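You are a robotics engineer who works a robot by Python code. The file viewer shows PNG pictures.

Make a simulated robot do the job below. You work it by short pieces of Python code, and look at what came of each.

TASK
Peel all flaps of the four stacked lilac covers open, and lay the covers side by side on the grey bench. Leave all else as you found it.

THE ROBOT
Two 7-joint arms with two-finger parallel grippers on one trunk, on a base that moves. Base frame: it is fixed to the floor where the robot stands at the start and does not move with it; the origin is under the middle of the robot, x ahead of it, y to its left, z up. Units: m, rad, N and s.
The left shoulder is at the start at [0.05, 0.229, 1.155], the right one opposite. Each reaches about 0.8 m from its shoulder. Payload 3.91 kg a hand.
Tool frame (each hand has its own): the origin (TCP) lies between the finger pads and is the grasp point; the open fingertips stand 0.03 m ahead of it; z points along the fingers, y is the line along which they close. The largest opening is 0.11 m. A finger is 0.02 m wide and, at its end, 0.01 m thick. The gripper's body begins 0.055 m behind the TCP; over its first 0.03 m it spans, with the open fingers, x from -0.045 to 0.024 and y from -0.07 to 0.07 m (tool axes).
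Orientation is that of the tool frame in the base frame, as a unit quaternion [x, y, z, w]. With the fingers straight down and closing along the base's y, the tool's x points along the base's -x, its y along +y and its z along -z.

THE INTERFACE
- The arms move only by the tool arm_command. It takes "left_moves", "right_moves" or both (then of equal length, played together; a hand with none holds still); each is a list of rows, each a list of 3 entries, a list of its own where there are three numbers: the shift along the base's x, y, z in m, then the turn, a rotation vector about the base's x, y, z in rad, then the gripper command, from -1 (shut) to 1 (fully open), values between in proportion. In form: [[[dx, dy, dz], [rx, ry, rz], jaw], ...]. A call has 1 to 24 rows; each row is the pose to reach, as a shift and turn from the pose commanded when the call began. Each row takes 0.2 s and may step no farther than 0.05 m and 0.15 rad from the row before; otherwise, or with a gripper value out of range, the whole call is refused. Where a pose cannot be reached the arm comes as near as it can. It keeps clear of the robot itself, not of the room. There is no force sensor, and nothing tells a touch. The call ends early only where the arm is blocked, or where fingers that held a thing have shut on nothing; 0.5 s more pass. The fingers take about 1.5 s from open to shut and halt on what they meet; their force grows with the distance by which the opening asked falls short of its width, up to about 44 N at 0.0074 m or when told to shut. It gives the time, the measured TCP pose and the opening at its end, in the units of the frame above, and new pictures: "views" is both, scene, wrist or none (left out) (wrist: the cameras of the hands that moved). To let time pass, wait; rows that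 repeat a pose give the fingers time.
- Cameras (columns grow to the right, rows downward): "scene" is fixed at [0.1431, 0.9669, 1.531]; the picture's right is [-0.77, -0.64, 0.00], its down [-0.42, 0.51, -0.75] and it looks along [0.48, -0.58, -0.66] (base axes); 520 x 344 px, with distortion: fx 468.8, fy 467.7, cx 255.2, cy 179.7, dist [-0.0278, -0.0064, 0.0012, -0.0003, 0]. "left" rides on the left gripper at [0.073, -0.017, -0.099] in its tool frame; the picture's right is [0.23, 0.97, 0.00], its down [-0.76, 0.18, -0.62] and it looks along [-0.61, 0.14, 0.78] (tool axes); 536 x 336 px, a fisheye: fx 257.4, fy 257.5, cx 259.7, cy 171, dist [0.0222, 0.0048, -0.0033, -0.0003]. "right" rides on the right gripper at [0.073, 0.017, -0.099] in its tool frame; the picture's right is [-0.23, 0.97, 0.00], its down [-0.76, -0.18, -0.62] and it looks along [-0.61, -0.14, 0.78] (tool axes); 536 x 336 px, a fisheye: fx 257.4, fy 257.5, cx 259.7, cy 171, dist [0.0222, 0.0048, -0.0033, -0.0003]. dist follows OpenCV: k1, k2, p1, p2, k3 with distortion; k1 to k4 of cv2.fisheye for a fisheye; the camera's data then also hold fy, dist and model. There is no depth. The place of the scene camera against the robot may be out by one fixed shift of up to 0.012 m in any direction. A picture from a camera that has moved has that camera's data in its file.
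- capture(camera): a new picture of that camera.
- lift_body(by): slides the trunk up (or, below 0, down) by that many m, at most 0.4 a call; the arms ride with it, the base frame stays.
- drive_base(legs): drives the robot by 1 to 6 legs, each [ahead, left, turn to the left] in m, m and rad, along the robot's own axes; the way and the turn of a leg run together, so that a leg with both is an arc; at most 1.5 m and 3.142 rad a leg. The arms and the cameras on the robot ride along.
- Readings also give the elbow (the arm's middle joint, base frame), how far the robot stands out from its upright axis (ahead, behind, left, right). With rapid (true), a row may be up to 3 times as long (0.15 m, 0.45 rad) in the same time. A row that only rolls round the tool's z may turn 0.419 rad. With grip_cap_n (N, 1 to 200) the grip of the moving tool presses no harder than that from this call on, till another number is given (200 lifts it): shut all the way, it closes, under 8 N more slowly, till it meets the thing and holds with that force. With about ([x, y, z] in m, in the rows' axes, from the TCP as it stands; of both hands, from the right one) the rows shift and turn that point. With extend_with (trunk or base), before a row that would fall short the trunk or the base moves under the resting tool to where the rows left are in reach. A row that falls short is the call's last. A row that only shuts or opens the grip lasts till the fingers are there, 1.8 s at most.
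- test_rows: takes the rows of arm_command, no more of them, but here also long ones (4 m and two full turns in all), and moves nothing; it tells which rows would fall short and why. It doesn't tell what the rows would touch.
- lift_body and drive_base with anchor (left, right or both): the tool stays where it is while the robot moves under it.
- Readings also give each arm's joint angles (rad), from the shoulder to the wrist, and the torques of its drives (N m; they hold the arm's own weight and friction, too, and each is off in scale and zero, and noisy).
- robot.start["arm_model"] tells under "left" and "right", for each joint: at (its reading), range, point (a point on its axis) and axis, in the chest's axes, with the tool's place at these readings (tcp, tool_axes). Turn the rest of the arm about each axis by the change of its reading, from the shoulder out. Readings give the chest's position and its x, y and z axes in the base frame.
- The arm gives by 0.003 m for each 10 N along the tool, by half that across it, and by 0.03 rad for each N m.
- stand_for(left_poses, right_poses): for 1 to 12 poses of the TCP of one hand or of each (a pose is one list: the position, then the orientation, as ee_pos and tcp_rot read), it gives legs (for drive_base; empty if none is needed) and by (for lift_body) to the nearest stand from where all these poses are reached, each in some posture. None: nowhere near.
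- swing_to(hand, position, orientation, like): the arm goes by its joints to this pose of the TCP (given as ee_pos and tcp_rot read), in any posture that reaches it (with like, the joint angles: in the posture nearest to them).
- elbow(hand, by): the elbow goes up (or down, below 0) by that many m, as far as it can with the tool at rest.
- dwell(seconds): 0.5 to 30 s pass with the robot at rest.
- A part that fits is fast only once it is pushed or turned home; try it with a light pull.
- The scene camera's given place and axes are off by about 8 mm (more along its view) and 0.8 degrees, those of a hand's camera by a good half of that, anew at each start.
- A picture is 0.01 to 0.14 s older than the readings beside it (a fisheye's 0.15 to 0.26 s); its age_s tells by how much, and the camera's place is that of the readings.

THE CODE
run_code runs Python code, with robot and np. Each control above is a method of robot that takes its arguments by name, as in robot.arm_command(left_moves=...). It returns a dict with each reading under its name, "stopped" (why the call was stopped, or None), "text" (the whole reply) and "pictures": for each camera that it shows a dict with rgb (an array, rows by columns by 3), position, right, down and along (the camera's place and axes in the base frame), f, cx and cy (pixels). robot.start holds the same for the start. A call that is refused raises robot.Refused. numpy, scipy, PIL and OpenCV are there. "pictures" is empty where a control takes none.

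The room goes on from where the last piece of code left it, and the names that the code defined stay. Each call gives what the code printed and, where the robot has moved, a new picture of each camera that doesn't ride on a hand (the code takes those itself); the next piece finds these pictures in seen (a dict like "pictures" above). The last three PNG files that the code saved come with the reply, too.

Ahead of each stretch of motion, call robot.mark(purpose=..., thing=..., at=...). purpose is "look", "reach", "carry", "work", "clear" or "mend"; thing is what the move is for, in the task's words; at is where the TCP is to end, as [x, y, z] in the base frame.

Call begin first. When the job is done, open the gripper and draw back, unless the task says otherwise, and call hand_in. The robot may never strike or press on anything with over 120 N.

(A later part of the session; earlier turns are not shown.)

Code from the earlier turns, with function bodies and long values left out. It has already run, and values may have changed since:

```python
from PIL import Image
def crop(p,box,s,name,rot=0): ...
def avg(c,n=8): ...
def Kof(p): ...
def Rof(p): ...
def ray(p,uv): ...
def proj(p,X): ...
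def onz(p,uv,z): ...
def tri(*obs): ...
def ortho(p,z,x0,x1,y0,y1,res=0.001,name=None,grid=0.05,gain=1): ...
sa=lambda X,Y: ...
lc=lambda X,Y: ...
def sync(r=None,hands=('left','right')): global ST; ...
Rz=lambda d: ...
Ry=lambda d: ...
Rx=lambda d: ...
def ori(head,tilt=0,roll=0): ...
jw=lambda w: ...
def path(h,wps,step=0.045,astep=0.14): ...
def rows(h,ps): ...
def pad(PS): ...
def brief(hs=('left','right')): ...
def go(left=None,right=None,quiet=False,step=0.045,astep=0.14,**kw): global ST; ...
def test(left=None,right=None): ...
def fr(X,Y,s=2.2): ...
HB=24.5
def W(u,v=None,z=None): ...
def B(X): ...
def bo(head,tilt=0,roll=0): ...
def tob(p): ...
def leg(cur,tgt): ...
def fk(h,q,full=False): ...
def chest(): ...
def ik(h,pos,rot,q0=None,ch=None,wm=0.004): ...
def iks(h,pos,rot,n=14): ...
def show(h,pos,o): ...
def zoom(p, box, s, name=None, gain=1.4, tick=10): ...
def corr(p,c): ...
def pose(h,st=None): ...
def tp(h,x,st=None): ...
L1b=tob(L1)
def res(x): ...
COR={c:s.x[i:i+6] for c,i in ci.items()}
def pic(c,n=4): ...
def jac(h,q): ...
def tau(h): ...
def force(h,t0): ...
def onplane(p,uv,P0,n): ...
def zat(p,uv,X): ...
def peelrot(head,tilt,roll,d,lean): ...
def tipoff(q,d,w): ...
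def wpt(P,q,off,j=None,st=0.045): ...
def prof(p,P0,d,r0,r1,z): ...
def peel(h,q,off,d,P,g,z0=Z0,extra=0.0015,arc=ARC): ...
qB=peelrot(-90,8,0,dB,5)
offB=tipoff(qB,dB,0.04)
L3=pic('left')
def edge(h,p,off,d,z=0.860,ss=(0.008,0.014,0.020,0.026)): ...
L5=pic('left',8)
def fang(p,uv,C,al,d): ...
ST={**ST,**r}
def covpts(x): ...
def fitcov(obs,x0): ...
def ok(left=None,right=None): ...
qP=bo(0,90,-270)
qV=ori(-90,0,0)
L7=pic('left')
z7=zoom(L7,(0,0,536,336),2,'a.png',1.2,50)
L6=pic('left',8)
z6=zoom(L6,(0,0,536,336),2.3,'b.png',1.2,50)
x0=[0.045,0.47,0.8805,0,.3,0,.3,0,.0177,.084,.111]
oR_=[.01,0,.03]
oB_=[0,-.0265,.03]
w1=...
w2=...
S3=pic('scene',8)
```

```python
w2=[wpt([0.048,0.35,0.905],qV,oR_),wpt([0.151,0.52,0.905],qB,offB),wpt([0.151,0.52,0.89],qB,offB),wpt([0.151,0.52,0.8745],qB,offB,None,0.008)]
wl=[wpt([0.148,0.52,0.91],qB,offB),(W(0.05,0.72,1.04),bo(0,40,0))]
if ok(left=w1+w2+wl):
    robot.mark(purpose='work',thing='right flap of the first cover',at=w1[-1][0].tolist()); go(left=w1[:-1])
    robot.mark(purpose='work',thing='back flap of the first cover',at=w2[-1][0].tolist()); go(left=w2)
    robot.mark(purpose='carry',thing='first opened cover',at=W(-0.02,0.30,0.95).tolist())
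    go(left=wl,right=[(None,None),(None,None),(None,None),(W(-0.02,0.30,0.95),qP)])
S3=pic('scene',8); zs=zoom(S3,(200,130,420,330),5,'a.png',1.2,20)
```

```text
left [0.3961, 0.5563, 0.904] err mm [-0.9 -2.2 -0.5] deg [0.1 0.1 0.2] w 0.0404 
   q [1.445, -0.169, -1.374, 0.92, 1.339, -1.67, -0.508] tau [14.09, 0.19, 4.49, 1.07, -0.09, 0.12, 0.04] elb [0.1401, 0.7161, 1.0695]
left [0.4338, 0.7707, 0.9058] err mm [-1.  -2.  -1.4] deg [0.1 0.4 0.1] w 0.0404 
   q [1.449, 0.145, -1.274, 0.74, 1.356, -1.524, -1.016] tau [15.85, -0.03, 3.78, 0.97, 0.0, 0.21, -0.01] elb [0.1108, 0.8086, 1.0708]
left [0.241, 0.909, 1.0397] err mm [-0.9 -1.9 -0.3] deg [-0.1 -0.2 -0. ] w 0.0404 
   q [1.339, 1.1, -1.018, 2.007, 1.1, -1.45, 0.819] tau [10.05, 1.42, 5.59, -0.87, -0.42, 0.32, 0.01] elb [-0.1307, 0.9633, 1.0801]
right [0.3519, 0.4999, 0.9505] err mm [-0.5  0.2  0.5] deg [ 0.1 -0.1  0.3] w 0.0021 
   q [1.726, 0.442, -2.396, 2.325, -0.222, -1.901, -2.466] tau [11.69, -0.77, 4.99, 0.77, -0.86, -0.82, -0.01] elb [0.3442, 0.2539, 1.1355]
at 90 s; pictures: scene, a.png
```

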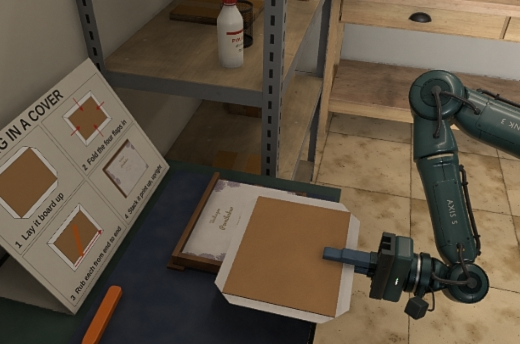

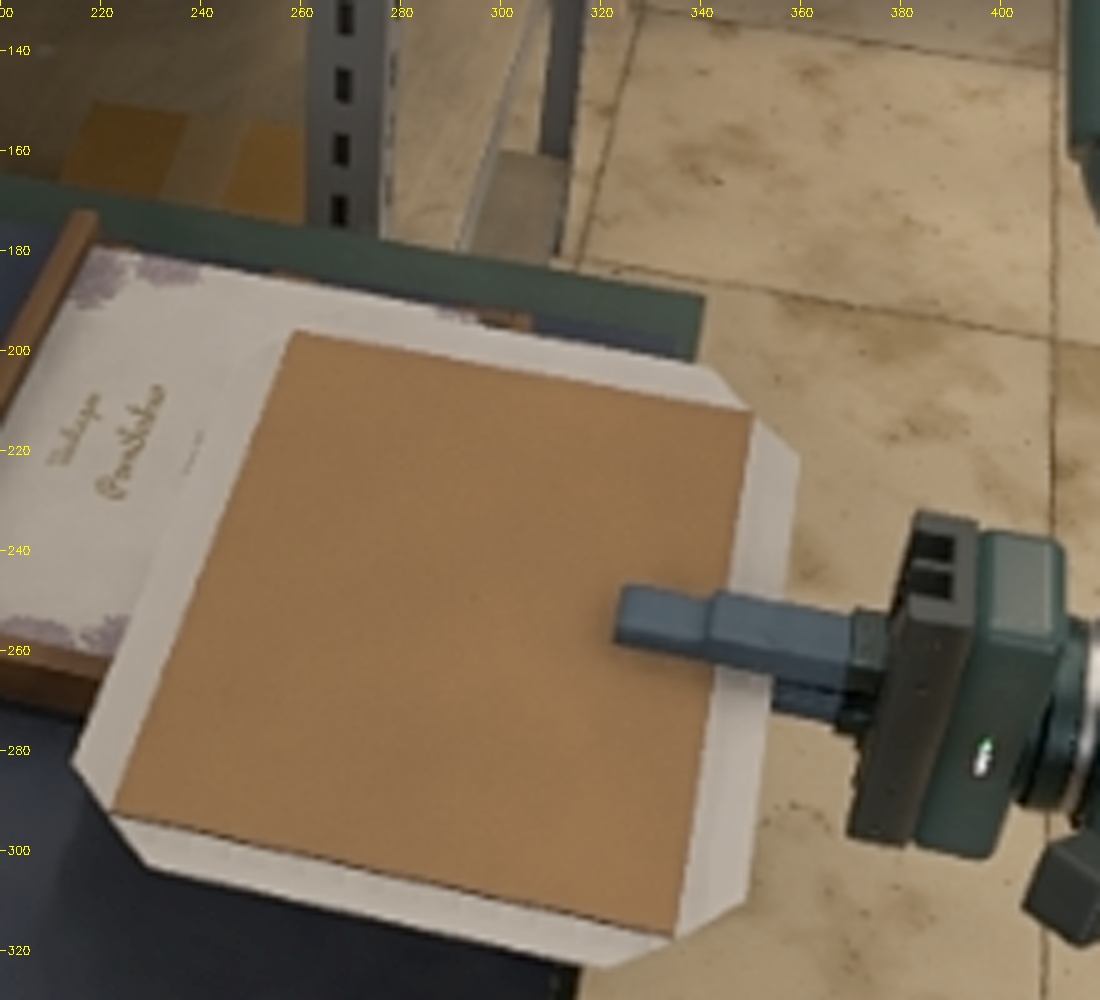

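```python
fitcov([(S3,n,zs(*uv)) for n,uv in dict(BL=(111,811),FL=(675,935),BR=(293,331),FR=(753,412),BLu=(73,763),BLv=(147,867),FLv=(603,968),FLu=(748,901),FRu=(799,458),FRv=(710,368)).items()],[0.05,0.3,0.952,0,.3,.3,.3,0,.0177,.084,.111])
L8=pic('left'); R8=pic('right')
ims=[ortho(p,0,-2.0,0.4,-0.8,2.6,0.006,None,0.5) for p in (L1b,L3,L5,L8)]
Image.fromarray(np.vstack([np.hstack(ims[:2]),np.hstack(ims[2:])])).save('a.png')
```

```text
pos [0.0596 0.3043 0.9524] yaw 0.3 B L R F [-12.9  12.2   7.8   0.3] [0.0181 0.0855 0.1116] rms 0.28
at 90 s; pictures: a.png
```

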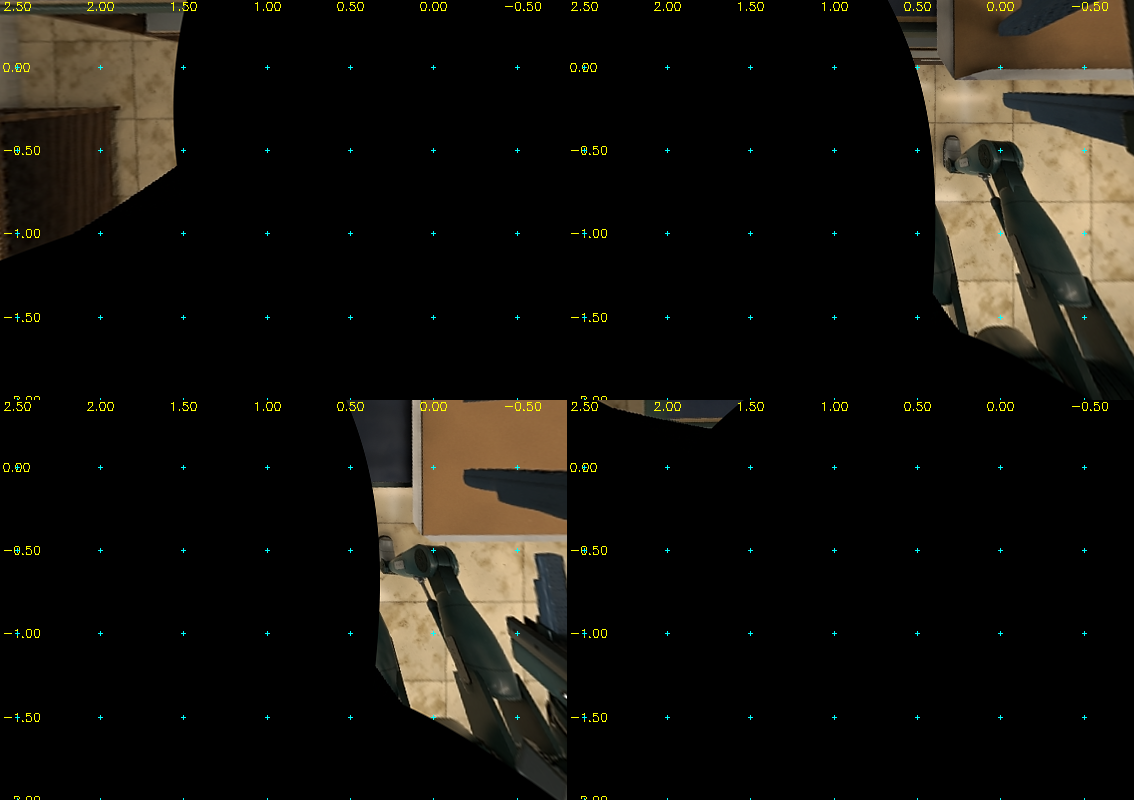

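```python
def drive(*tg):
    cur=np.array(ST['robot x, y, heading']); legs=[]
    for u,v,h in tg:
        t=W(u,v,0); t=np.array([t[0],t[1],np.radians(HB+h)]); legs.append(leg(cur,t)); cur=t
    r=robot.drive_base(legs=legs); sync(r); x=ST['robot x, y, heading']
    print(r['stopped'],'base',B([x[0],x[1],0])[:2],np.degrees(x[2])-HB,'w',ST['right_gripper_width'],'chest z',ST['chest position'][2])
robot.mark(purpose='carry',thing='first opened cover',at=W(-0.45,1.85,0.83).tolist())
drive((-0.60,0.85,90))
L9=pic('left',6); R9=pic('right',6)
z9=zoom(L9,(0,0,536,336),2.3,'a.png',1.2,50); zr9=zoom(R9,(0,0,536,336),2,'b.png',1.2,50)
```

```text
None base [-0.6008  0.851 ] 90.03426324665158 w 0.0021 chest z 1.103
at 94 s; pictures: scene, a.png, b.png
```

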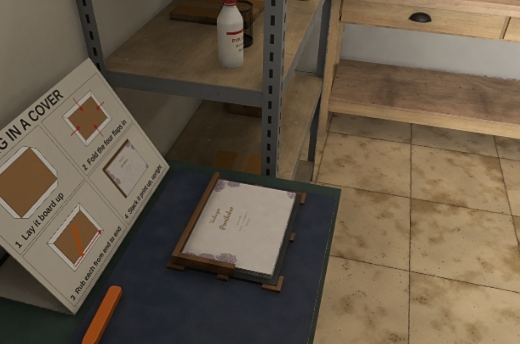

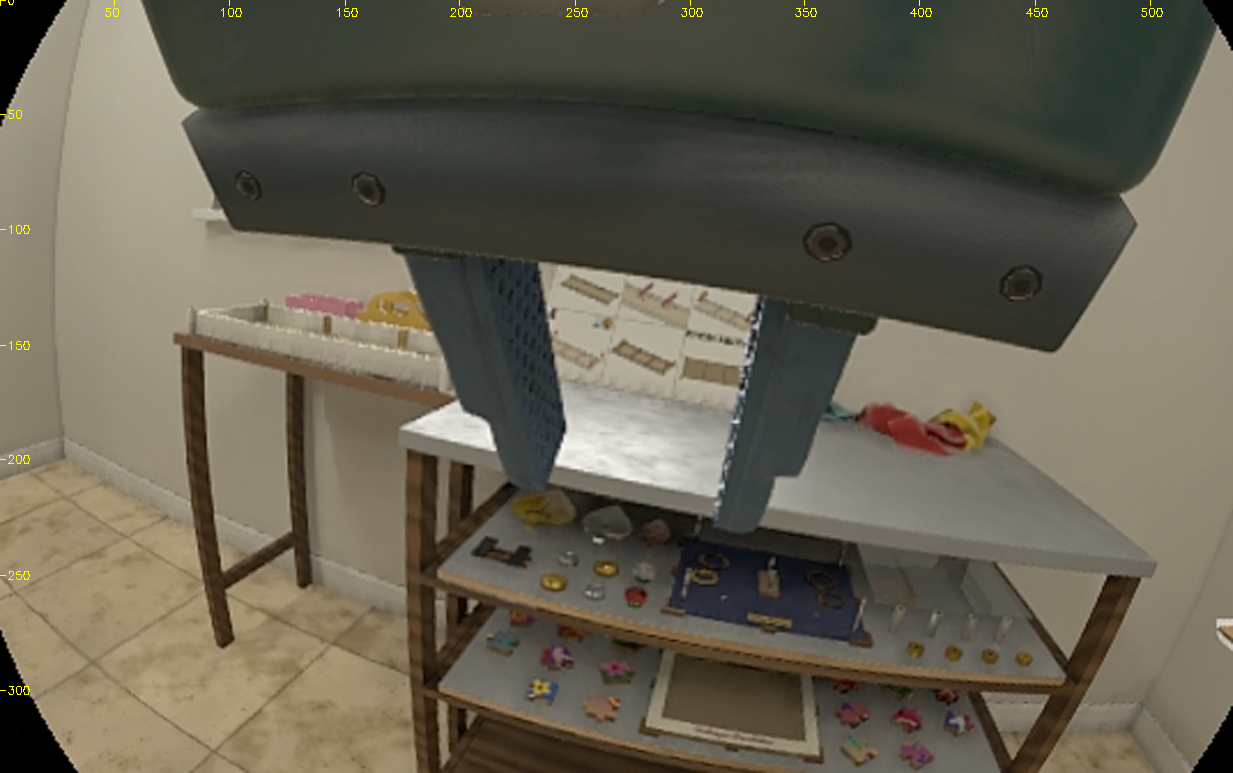

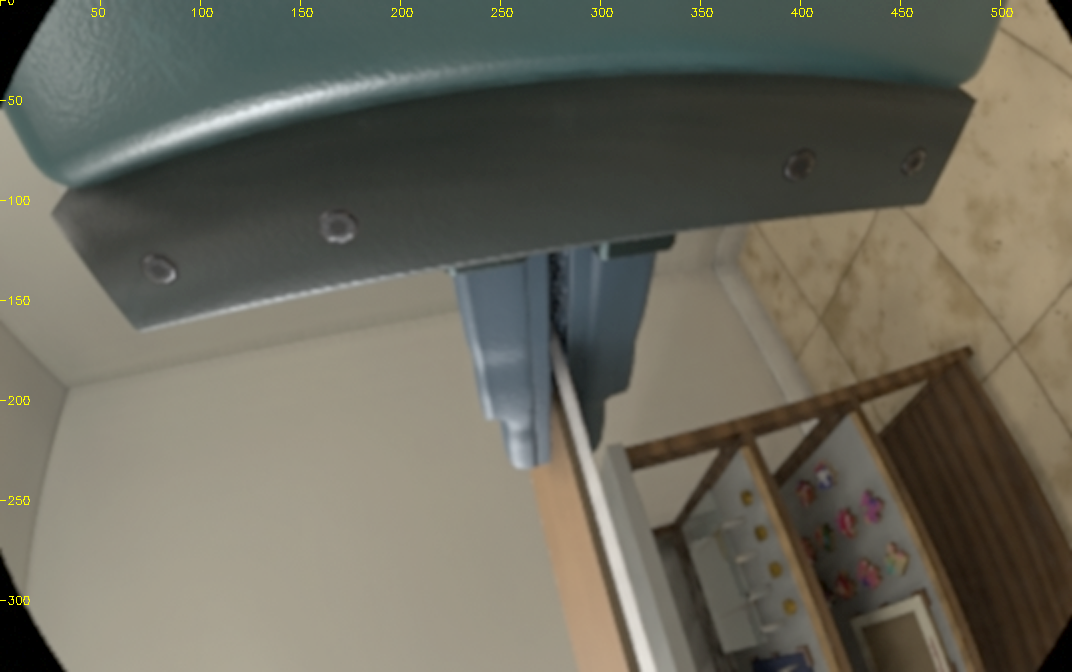

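```python
L1c=corr(L1b,COR['left'])
l1=lambda X,Y:(420+(580-X)/5-.5,10+(1100-Y)/5-.5)
X,e=tri((L9,z9(1156,562)),(R9,zr9(608,446)),(L1c,l1(440,393))); print(X,e)
print(tri((L9,z9(1154,577)),(R9,zr9(624,445)),(L1c,l1(440,413))))
zt=X[2]
for uv in [(1156,562),(400,428),(800,510),(995,436),(940,455),(660,399)]: print(onz(L9,z9(*uv),zt))
im=ortho(L9,zt,-1.5,-0.1,1.7,2.6,0.0013,None,0.1); Image.fromarray(im).rotate(-90,expand=True).save('a.png')
```

```text
[-0.2517  1.8657  0.815 ] [array([ 0.7, -1.7]), array([ 1.2, -0.1]), array([-0.1,  0.3])]
(array([-0.2519,  1.8615,  0.7939]), [array([ 1.8, -1.9]), array([2. , 1.6]), array([0.3, 0.5])])
[-0.237   1.8796  0.815 ]
[-1.2571  1.8771  0.815 ]
[-0.7599  1.8865  0.815 ]
[-0.2287  2.5133  0.815 ]
[-0.461   2.2533  0.815 ]
[-0.9791  2.2878  0.815 ]
at 94 s; pictures: a.png
```

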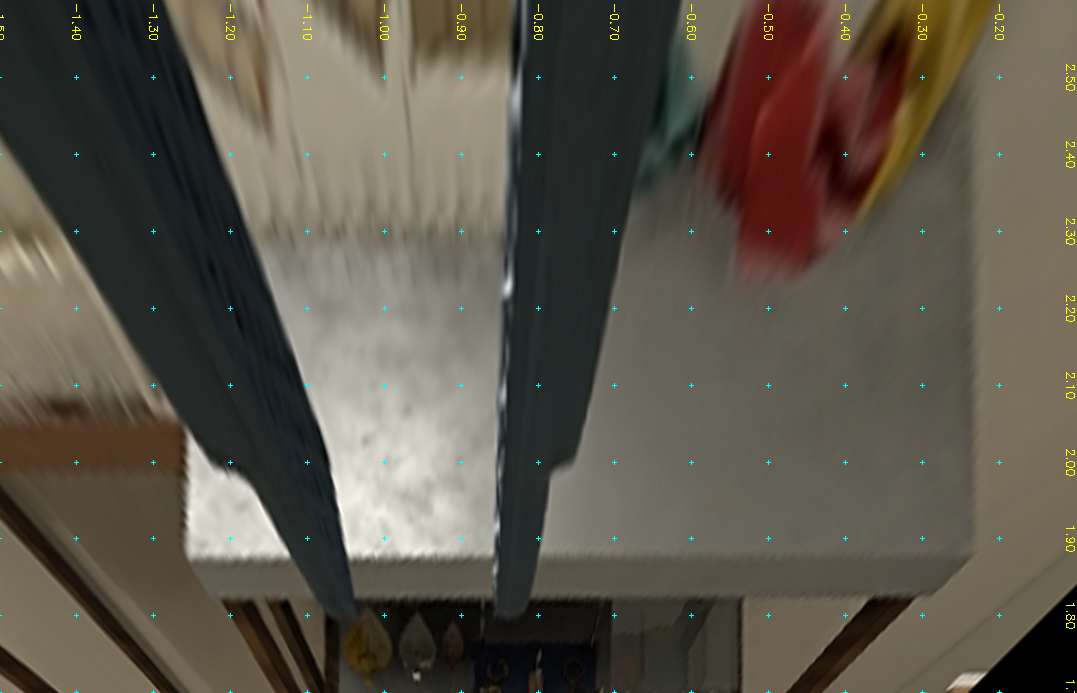

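```python
robot.mark(purpose='carry',thing='first opened cover',at=W(-0.40,1.828,0.822).tolist())
drive((-0.575,1.405,70))
qG=bo(90,90,-270)
qS0=ori(0,28,0); oS=np.array([.01,0,.03])
wr=[(W(-0.40,1.82,0.85),qG)]; wl=[wpt([-0.46,1.90,0.93],qS0,oS,1.0)]
if ok(left=wl,right=wr): go(left=wl,right=wr)
L10=pic('left',6); R10=pic('right',6)
z10=zoom(L10,(0,0,536,336),2.3,'a.png',1.2,50); zr10=zoom(R10,(0,0,536,336),2,'b.png',1.2,50)
```

```text
None base [-0.5758  1.4019] 70.55369821220357 w 0.0021 chest z 1.1031
left [-0.717, 1.7709, 0.96] err mm [-0.7 -0.1 -1.2] deg [0.2 0.1 0.1] w 0.11 
   q [1.307, 0.576, -1.14, 1.686, 1.464, -1.395, -0.192] tau [12.68, 0.92, 6.01, 0.97, 0.08, 0.41, 0.08] elb [-1.0198, 1.5493, 1.0441]
right [-0.622, 1.7264, 0.8491] err mm [ 1.7  1.1 -0.9] deg [-0.3 -0.3  0.1] w 0.0021 
   q [1.377, 0.349, -2.321, 1.983, -0.595, -1.557, -2.519] tau [12.08, -0.67, 5.16, 1.73, -0.93, -0.74, 0.09] elb [-0.3211, 1.6354, 1.0357]
at 100 s; pictures: scene, a.png, b.png
```

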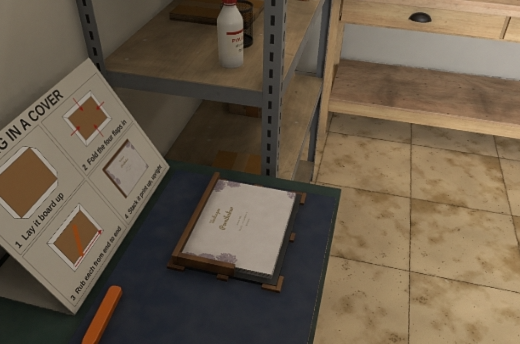

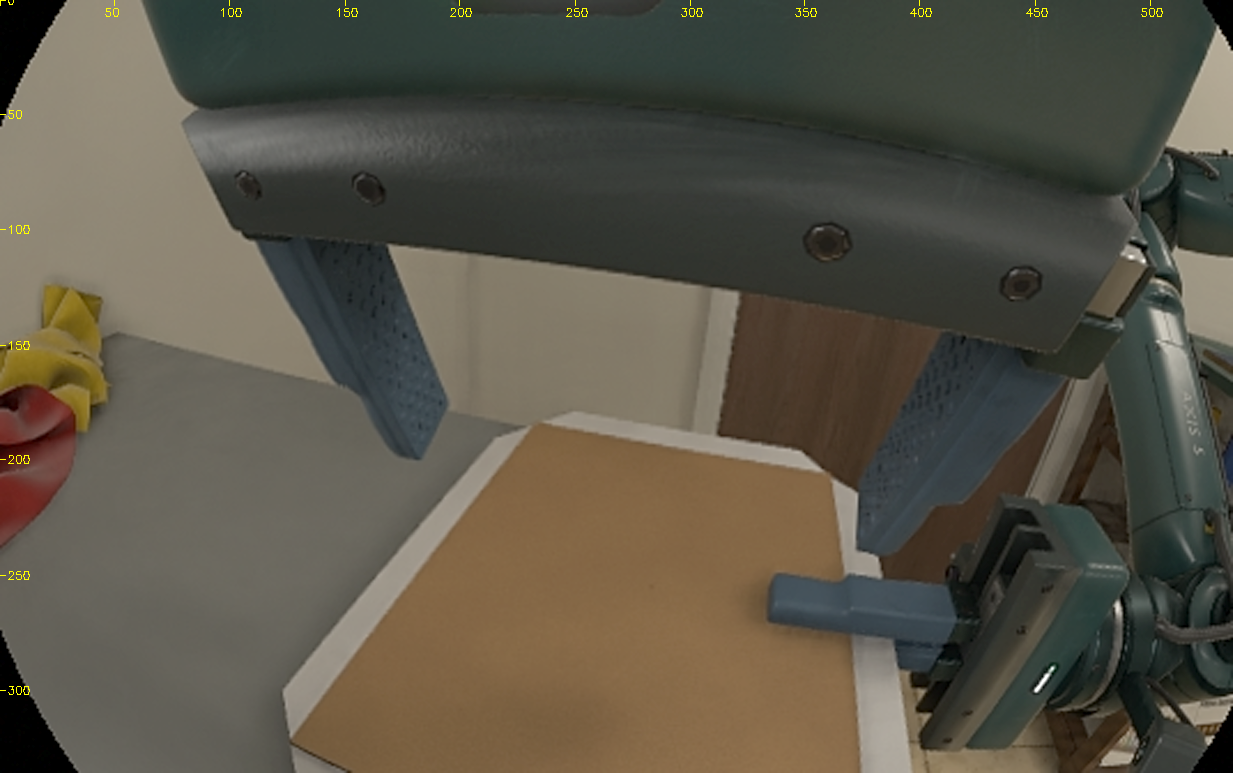

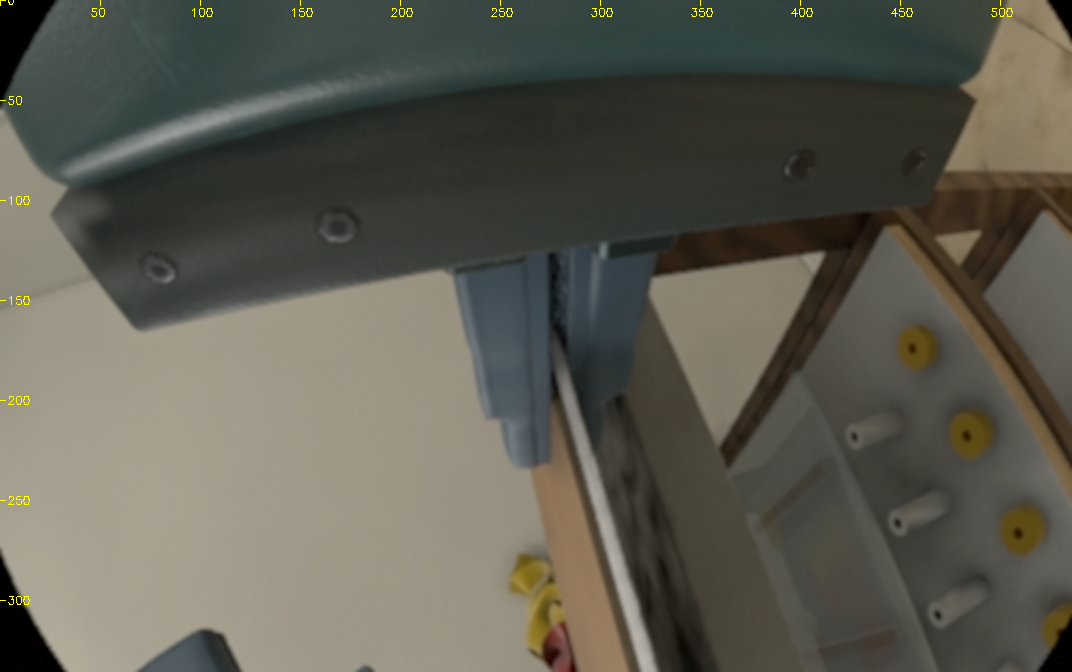

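```python
def line_vz(p,uv):
    d=ray(p,uv); return p['position'][1:],d[1:]/np.linalg.norm(d[1:])
for uv in [(628,400),(735,668),(652,298),(828,668)]: print(onplane(R10,zr10(*uv),np.array([0,1.865,0]),np.array([0,1,0])))
print(onz(L10,z10(118,332),0.82),onz(L10,z10(520,425),0.82))
go(right=[(W(-0.40,1.82,0.829),qG,None,0.01)])
R11=pic('right',6); zr11=zoom(R11,(250,100,450,336),4,'b.png',1.3,20); zr10=zoom(R10,(250,100,450,336),4,'a.png',1.3,20)
```

```text
[-0.3863  1.865   0.8167]
[-0.4714  1.865   0.813 ]
[-0.3472  1.865   0.7944]
[-0.4819  1.865   0.788 ]
[-0.2556  2.4663  0.82  ] [-0.2506  2.01    0.82  ]
right [-0.6244, 1.7275, 0.8277] err mm [-0.7  2.2 -1.3] deg [-0.3 -0.3  0.1] w 0.0021 
   q [1.314, 0.346, -2.314, 1.923, -0.637, -1.543, -2.51] tau [12.44, -0.6, 5.47, 1.61, -0.9, -0.7, 0.01] elb [-0.3212, 1.6336, 1.0146]
at 101 s; pictures: scene, b.png, a.png
```

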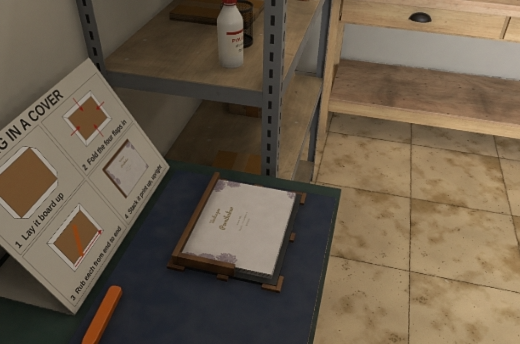

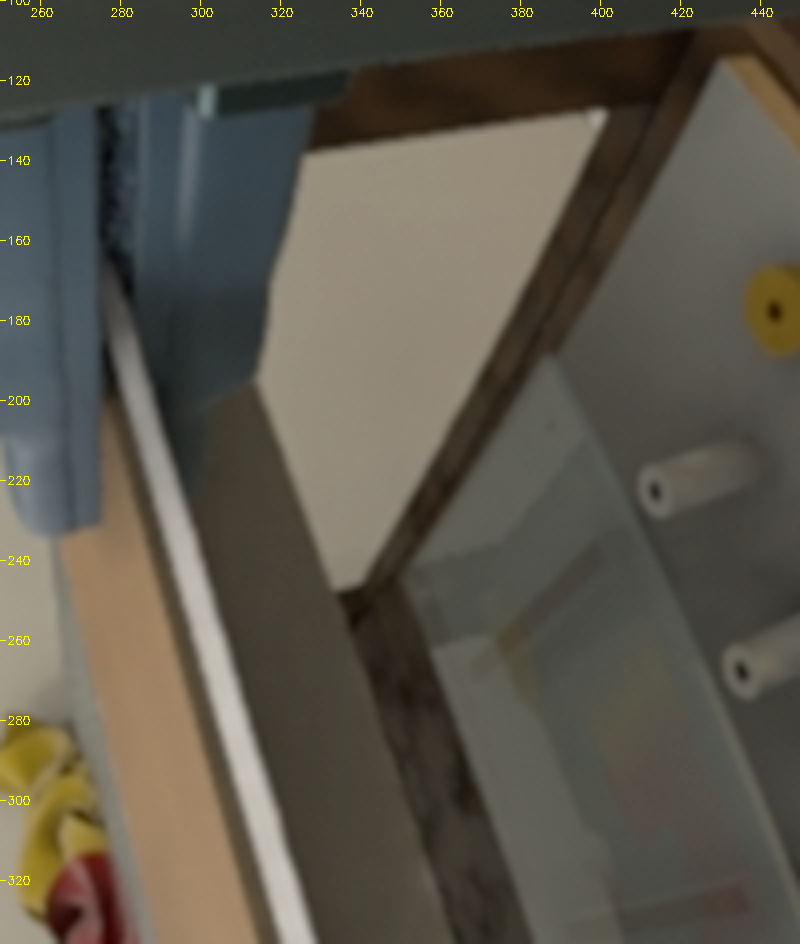

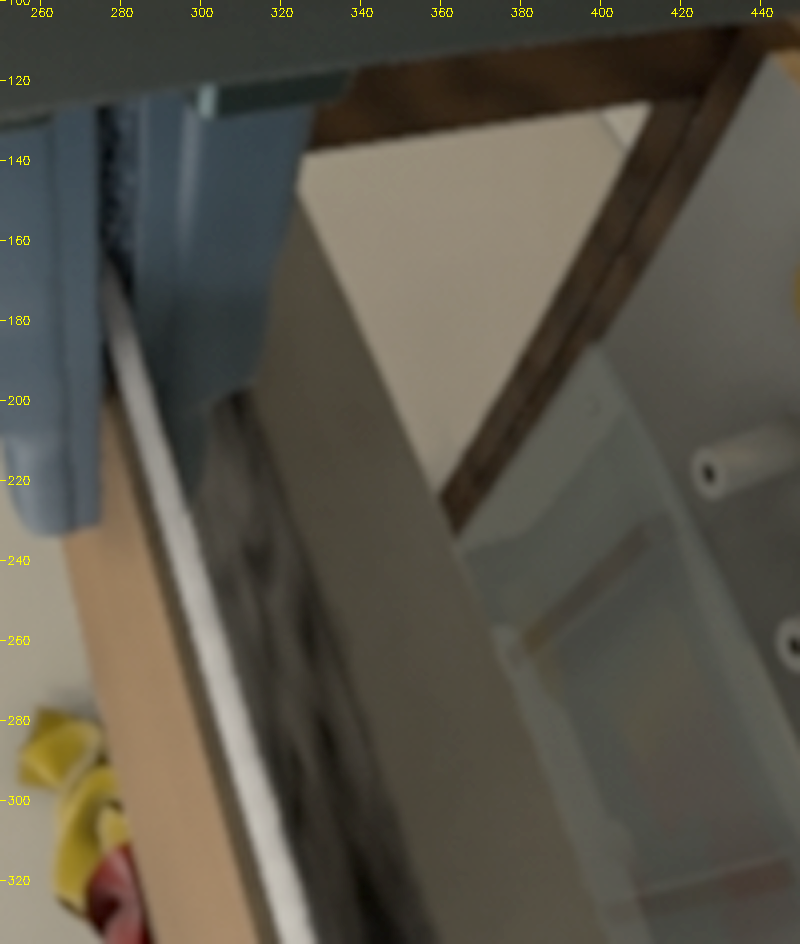

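```python
for ve in (1.855,1.86,1.865,1.87,1.875):
    f=lambda p,uv:onplane(p,uv,np.array([0,ve,0]),np.array([0,1,0]))[[0,2]]
    print(ve,'bottom10',f(R10,zr10(300,188)),f(R10,zr10(440,493)),f(R10,zr10(615,940)),'bottom11',f(R11,zr11(257,383)),f(R11,zr11(334,590)),f(R11,zr11(453,940)),'top',f(R10,zr10(247,400)),f(R10,zr10(440,940)))
```

```text
1.855 bottom10 [-0.3536  0.7992] [-0.4129  0.7988] [-0.4785  0.7987] bottom11 [-0.3906  0.7992] [-0.4239  0.7988] [-0.4716  0.7988] top [-0.3914  0.821 ] [-0.4698  0.82  ]
1.86 bottom10 [-0.3493  0.7968] [-0.411   0.7964] [-0.4791  0.7963] bottom11 [-0.3878  0.7976] [-0.4224  0.7972] [-0.472   0.7972] top [-0.3887  0.8195] [-0.4702  0.8185]
1.865 bottom10 [-0.3451  0.7945] [-0.4091  0.794 ] [-0.4798  0.794 ] bottom11 [-0.385  0.796] [-0.4208  0.7956] [-0.4723  0.7956] top [-0.386   0.8181] [-0.4705  0.8169]
1.87 bottom10 [-0.3409  0.7921] [-0.4072  0.7917] [-0.4805  0.7916] bottom11 [-0.3822  0.7944] [-0.4193  0.794 ] [-0.4727  0.7939] top [-0.3832  0.8166] [-0.4709  0.8154]
1.875 bottom10 [-0.3367  0.7898] [-0.4053  0.7893] [-0.4812  0.7892] bottom11 [-0.3794  0.7928] [-0.4178  0.7924] [-0.4731  0.7923] top [-0.3805  0.8151] [-0.4712  0.8139]
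at 101 s; pictures: none, as the robot has not moved
```

```python
tr0=tau('right')
go(right=[(W(-0.40,1.814,0.8215),qG,None,0.004)],left=[wpt([-0.403,1.915,0.84],qS0,oS,jw(0.095)),wpt([-0.403,1.915,0.828],qS0,oS,None,0.006)])
print(pose('right')[0],force('right',tr0))
def touch(h,xy,zs,q,off,thr=2):
    t0=tau(h)
    for z in zs:
        go(**{h:[wpt([*xy,z],q,off)]},quiet=True); F=force(h,t0); P=tp(h,off); print(z,P,F)
        if F[2]>thr: break
    return t0,P
tl0,P=touch('left',(-0.403,1.915),(0.823,0.820,0.817),qS0,oS)
print(pose('right')[0],force('right',tr0))
L10=pic('left',6); z10=zoom(L10,(0,0,536,336),2,'a.png',1.2,50)
```

```text
left [-0.6711, 1.8096, 0.8583] err mm [-0.5  1.3 -0.9] deg [ 0.1  0.1 -0.1] w 0.095 
   q [1.19, 0.398, -1.251, 1.436, 1.328, -1.208, -0.284] tau [13.73, 0.71, 5.53, 2.03, -0.01, 0.46, 0.06] elb [-0.9718, 1.5628, 1.0001]
right [-0.6227, 1.7205, 0.822] err mm [-1.5  0.7  0.5] deg [-0.2 -0.   0.2] w 0.0021 
   q [1.293, 0.34, -2.325, 1.916, -0.66, -1.56, -2.505] tau [11.34, -0.54, 4.87, 1.45, -0.6, -0.6, 0.06] elb [-0.3234, 1.6291, 1.0089]
[-0.401   1.8153  0.822 ] [-0.29    0.4061  1.7985]
0.823 [-0.4033  1.9171  0.8235] [-0.3238 -0.1095  0.1197]
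0.82 [-0.4037  1.9138  0.8226] [-1.4461 -0.7658  3.9451]
[-0.4009  1.8152  0.8219] [-0.2044  0.3773  1.3225]
at 104 s; pictures: scene, a.png
```

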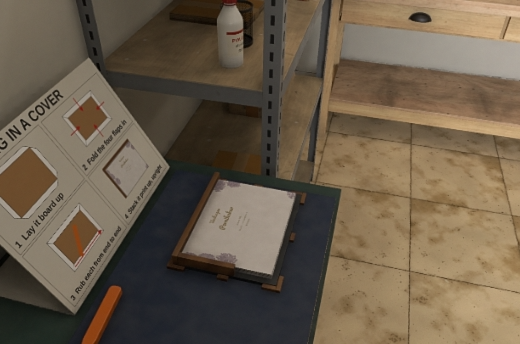

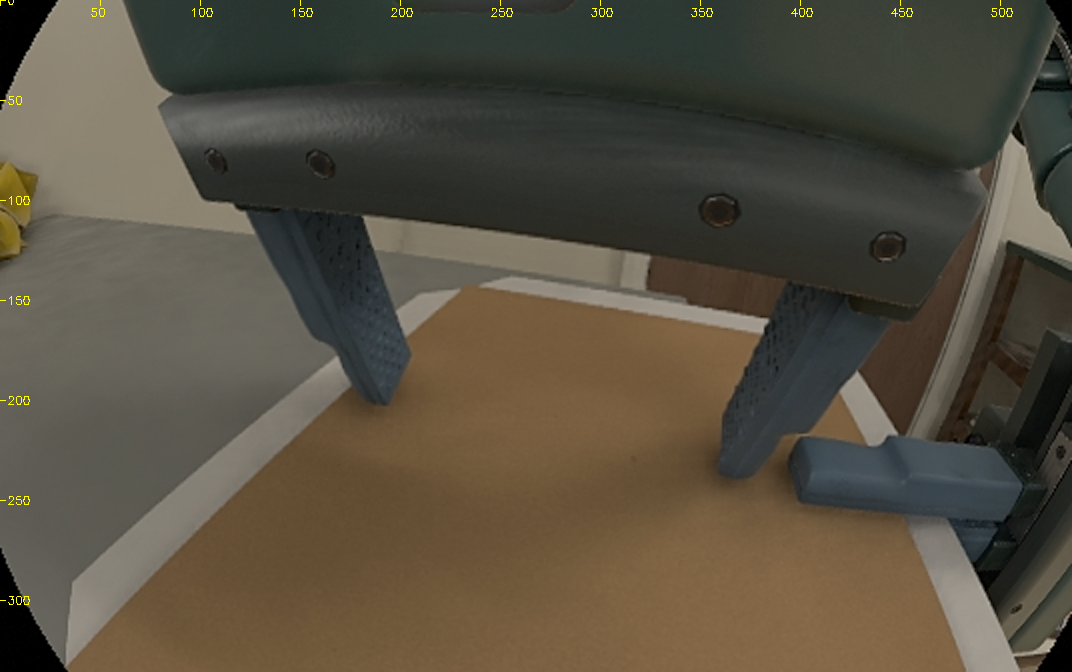

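```python
wl=[wpt([-0.403,1.985,0.8195],qS0,oS,None,0.02),wpt([-0.415,2.01,0.8195],ori(35,28,0),oS)]
wl2=[wpt([-0.43,2.025,0.8195],ori(90,28,0),oS)]
if ok(left=wl+wl2):
    robot.mark(purpose='carry',thing='first opened cover',at=wl2[-1][0].tolist())
    go(right=[(None,None,jw(0.035))],quiet=True)
    go(left=wl); print(tp('left',oS),force('left',tl0))
L10=pic('left',6); z10=zoom(L10,(0,0,536,336),2,'a.png',1.2,50)
def gview(p,name='b.png',u0=-0.7,u1=-0.2,res=0.0006,z=0.8226):
    im=ortho(p,z,u0,u1,1.78,2.22,res,None,0.05,1.3); Image.fromarray(im).rotate(-90,expand=True).save(name)
gview(L10)
```

```text
left [-0.7186, 1.8857, 0.8537] err mm [ 0.2 -1.7  3. ] deg [ 0.2 -0.2 -0.6] w 0.0951 
   q [1.23, 0.34, -1.269, 1.223, 1.107, -1.145, 0.216] tau [12.48, 0.89, 3.97, -0.29, -0.39, 0.07, 0.08] elb [-0.9529, 1.5785, 1.0096]
[-0.4153  2.0084  0.8225] [-0.5411 -3.5268  5.2246]
at 107 s; pictures: scene, a.png, b.png
```

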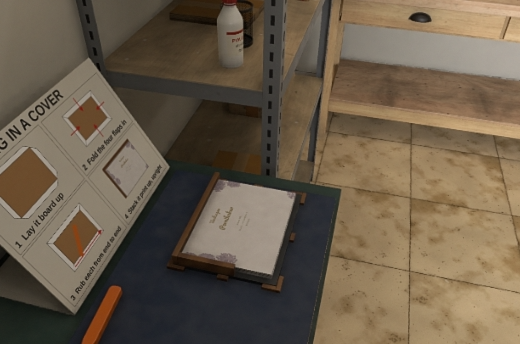

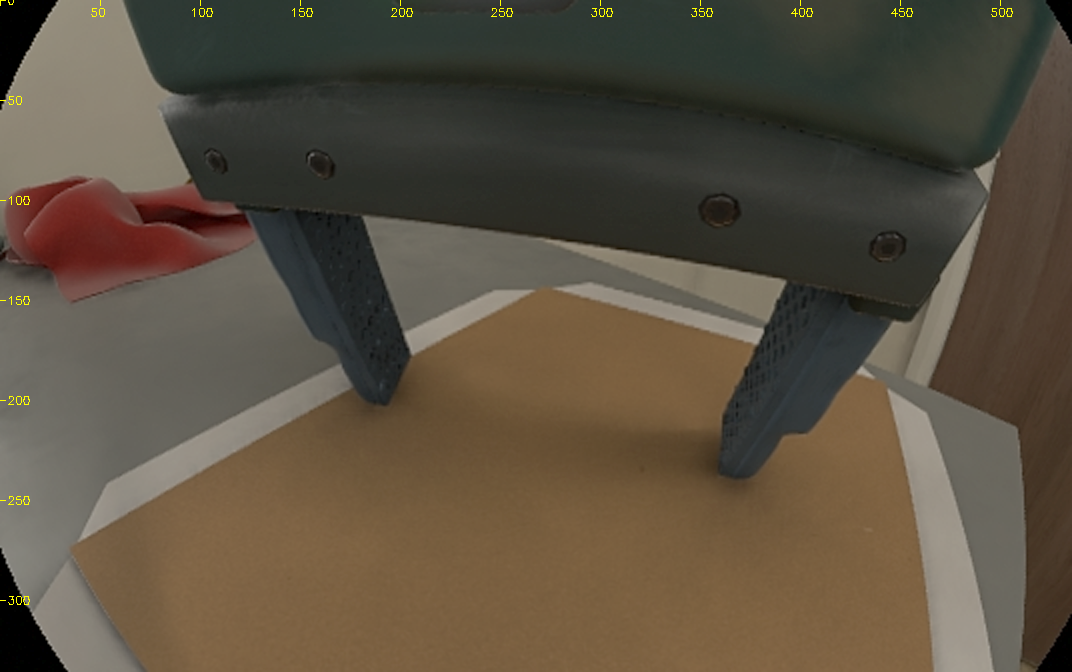

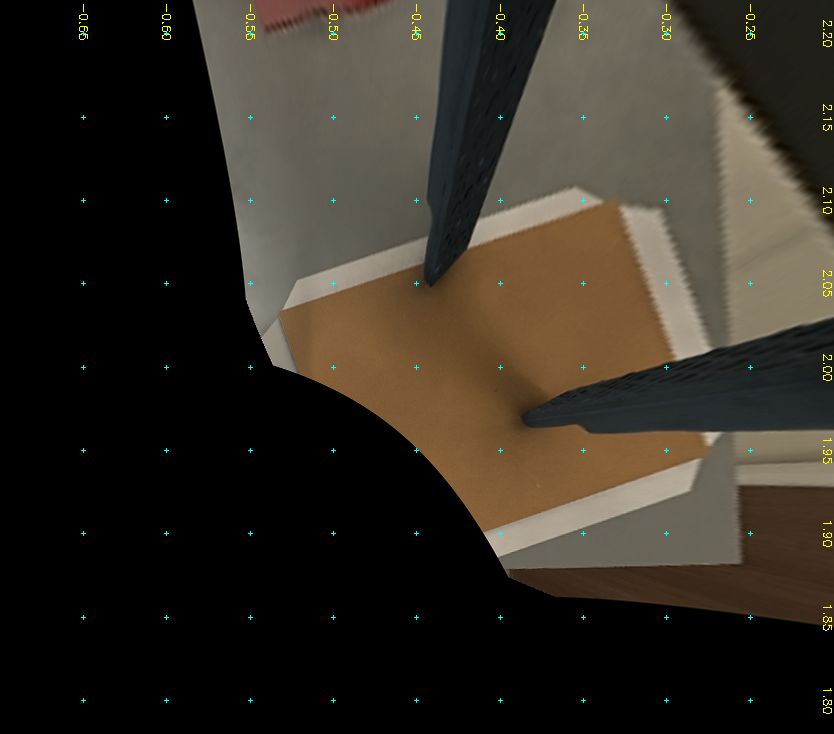

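```python
robot.mark(purpose='carry',thing='first opened cover',at=wpt([-0.405,2.04,0.8226],ori(88,28,0),oS)[0].tolist())
wl=[wpt([-0.41,2.002,0.829],ori(28,28,0),oS,1.0),wpt([-0.403,1.991,0.826],ori(15,28,0),oS),wpt([-0.403,1.991,0.813],ori(15,28,0),oS,None,0.005),wpt([-0.405,2.04,0.813],ori(88,28,0),oS)]
if ok(left=wl):
    go(left=wl); print(tp('left',oS),force('left',tl0))
L10=pic('left',6); z10=zoom(L10,(0,0,536,336),2,'a.png',1.2,50); gview(L10)
```

```text
left [-0.7156, 1.9201, 0.8541] err mm [1.9 1.6 9.9] deg [ 0.7  0.1 -1.3] w 0.1098 
   q [1.29, 0.065, -1.318, 0.92, 0.757, -1.361, 1.15] tau [7.11, 1.26, 1.66, -1.35, 0.63, -0.63, 0.51] elb [-0.8719, 1.5988, 1.0243]
[-0.4024  2.041   0.823 ] [ 2.758  -0.6461 12.5134]
at 110 s; pictures: scene, a.png, b.png
```

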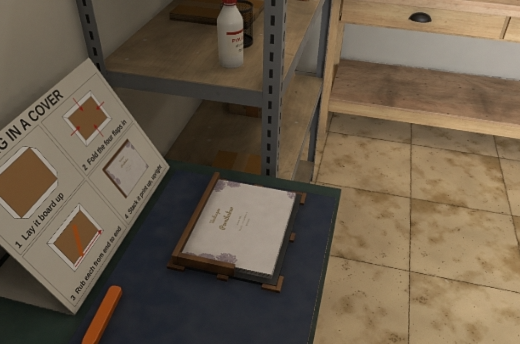

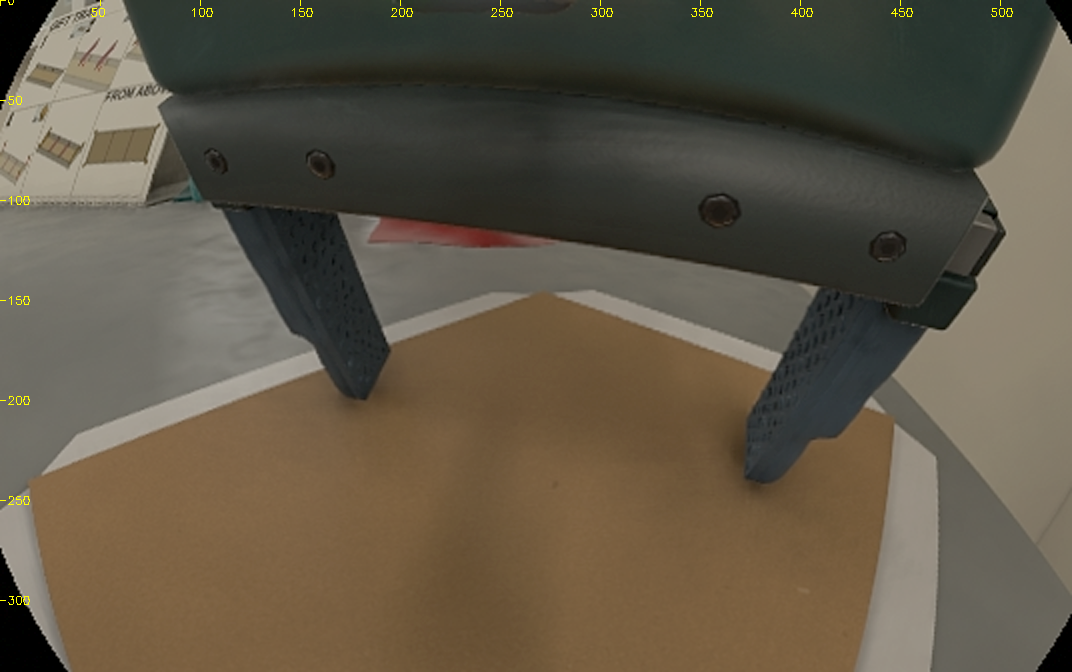

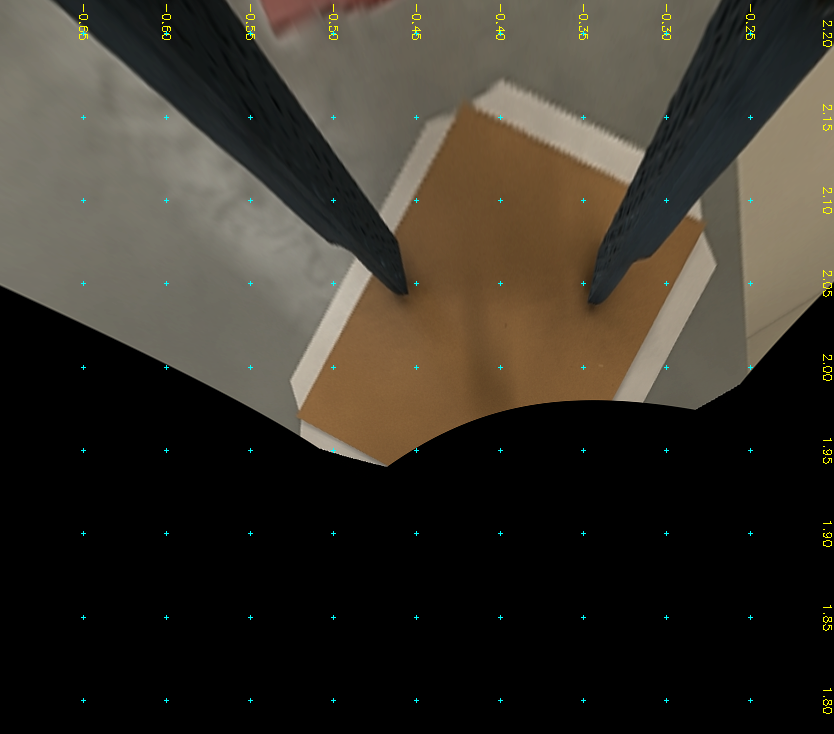

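```python
wl=[wpt([-0.432,2.025,0.813],ori(103,28,0),oS),wpt([-0.415,2.047,0.813],ori(117,28,0),oS)]
if ok(left=wl):
    go(left=wl); print(tp('left',oS),force('left',tl0))
L10=pic('left',6); z10=zoom(L10,(0,0,536,336),2,'a.png',1.2,50); gview(L10)
```

```text
left [-0.7254, 1.9226, 0.8534] err mm [2.  0.3 9.2] deg [ 0.2  0.1 -1.2] w 0.1101 
   q [1.342, -0.176, -1.272, 0.482, 0.679, -1.459, 1.464] tau [6.97, 0.78, 1.69, -1.44, 0.7, 0.12, 0.47] elb [-0.7984, 1.6004, 1.0428]
[-0.413   2.0466  0.8222] [ 2.2826 -1.48   12.7709]
at 112 s; pictures: scene, a.png, b.png
```

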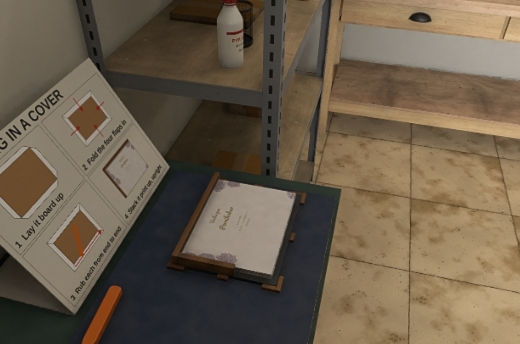

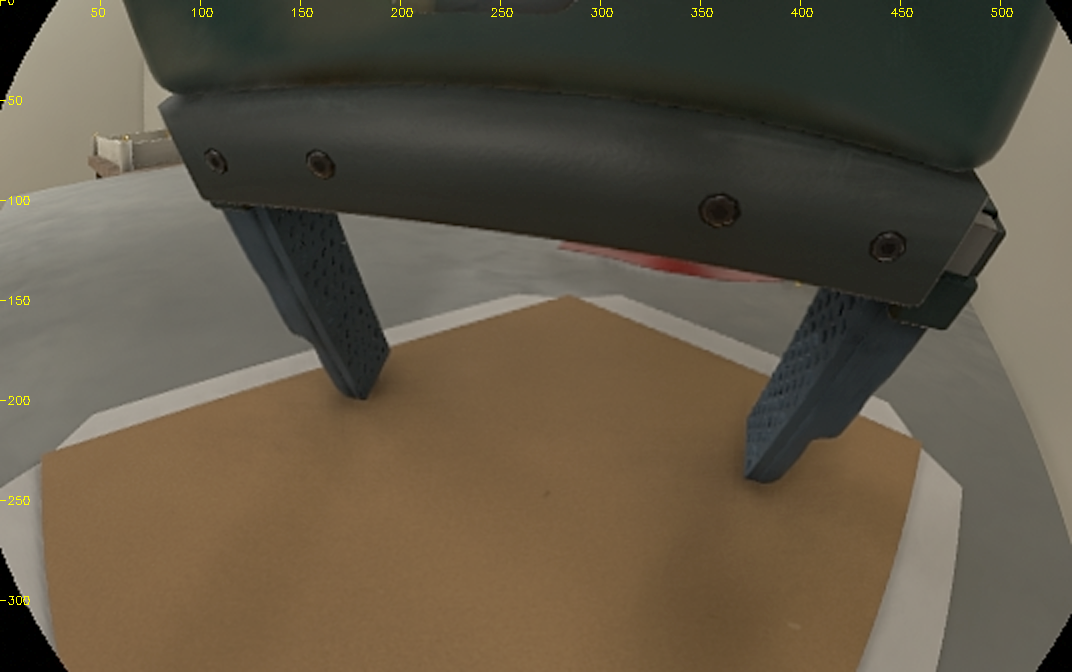

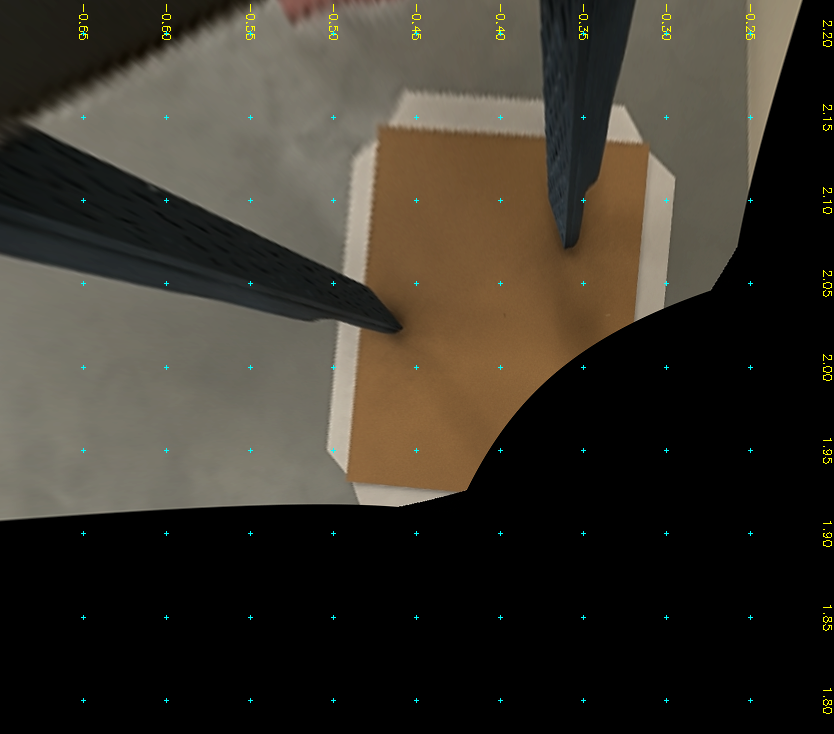

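```python
SA=(-0.46,0.45,-25)
def stand():
    x=ST['robot x, y, heading']; b=B([x[0],x[1],0]); return (b[0],b[1],np.degrees(x[2])-HB)
def rel(w,S):
    c=stand(); Rr=Rz(c[2]-S[2]); p=Rr.apply(B(w[0])-[S[0],S[1],0])+[c[0],c[1],0]
    return (W(p),Rr*w[1])+tuple(w[2:])
qD=ori(-40,40,0); oD=np.array([.01,0,.03]); qP0=bo(0,90,-90)
preL=wpt([0.13,0.36,0.99],qD,oD,jw(0.05)); preR=(W(-0.05,0.17,0.96),qP0,jw(0.03))
Pn=tp('left',oS)
wl=[wpt([Pn[0],Pn[1],0.86],ori(117,28,0),oS),wpt([-0.52,1.97,0.99],ori(80,25,0),oS,jw(0.05)),rel(preL,SA)]
wr=[(W(-0.39,1.80,0.83),qG),(W(-0.30,1.74,0.90),bo(92,90,-190),jw(0.03)),rel(preR,SA)]
print(B(wl[-1][0]),B(wr[-1][0]))
if ok(left=wl,right=wr):
    robot.mark(purpose='clear',thing='first opened cover',at=wl[-1][0].tolist())
    go(left=wl,right=wr)
L10=pic('left',6); z10=zoom(L10,(0,0,536,336),2,'a.png',1.2,50); gview(L10)
```

```text
[-0.5498  1.9887  1.0194] [-0.3367  1.8375  0.96  ]
right hand would fall short: row 6, 7, 8 (row 6: joint 3, 7 at its end (1 is at the shoulder); short by 0.015 m and 2.426 rad; another posture of the arm reaches the last pose; with extend_with the robot looks for a place from which the rows are in reach)
at 112 s; pictures: scene, a.png, b.png
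```

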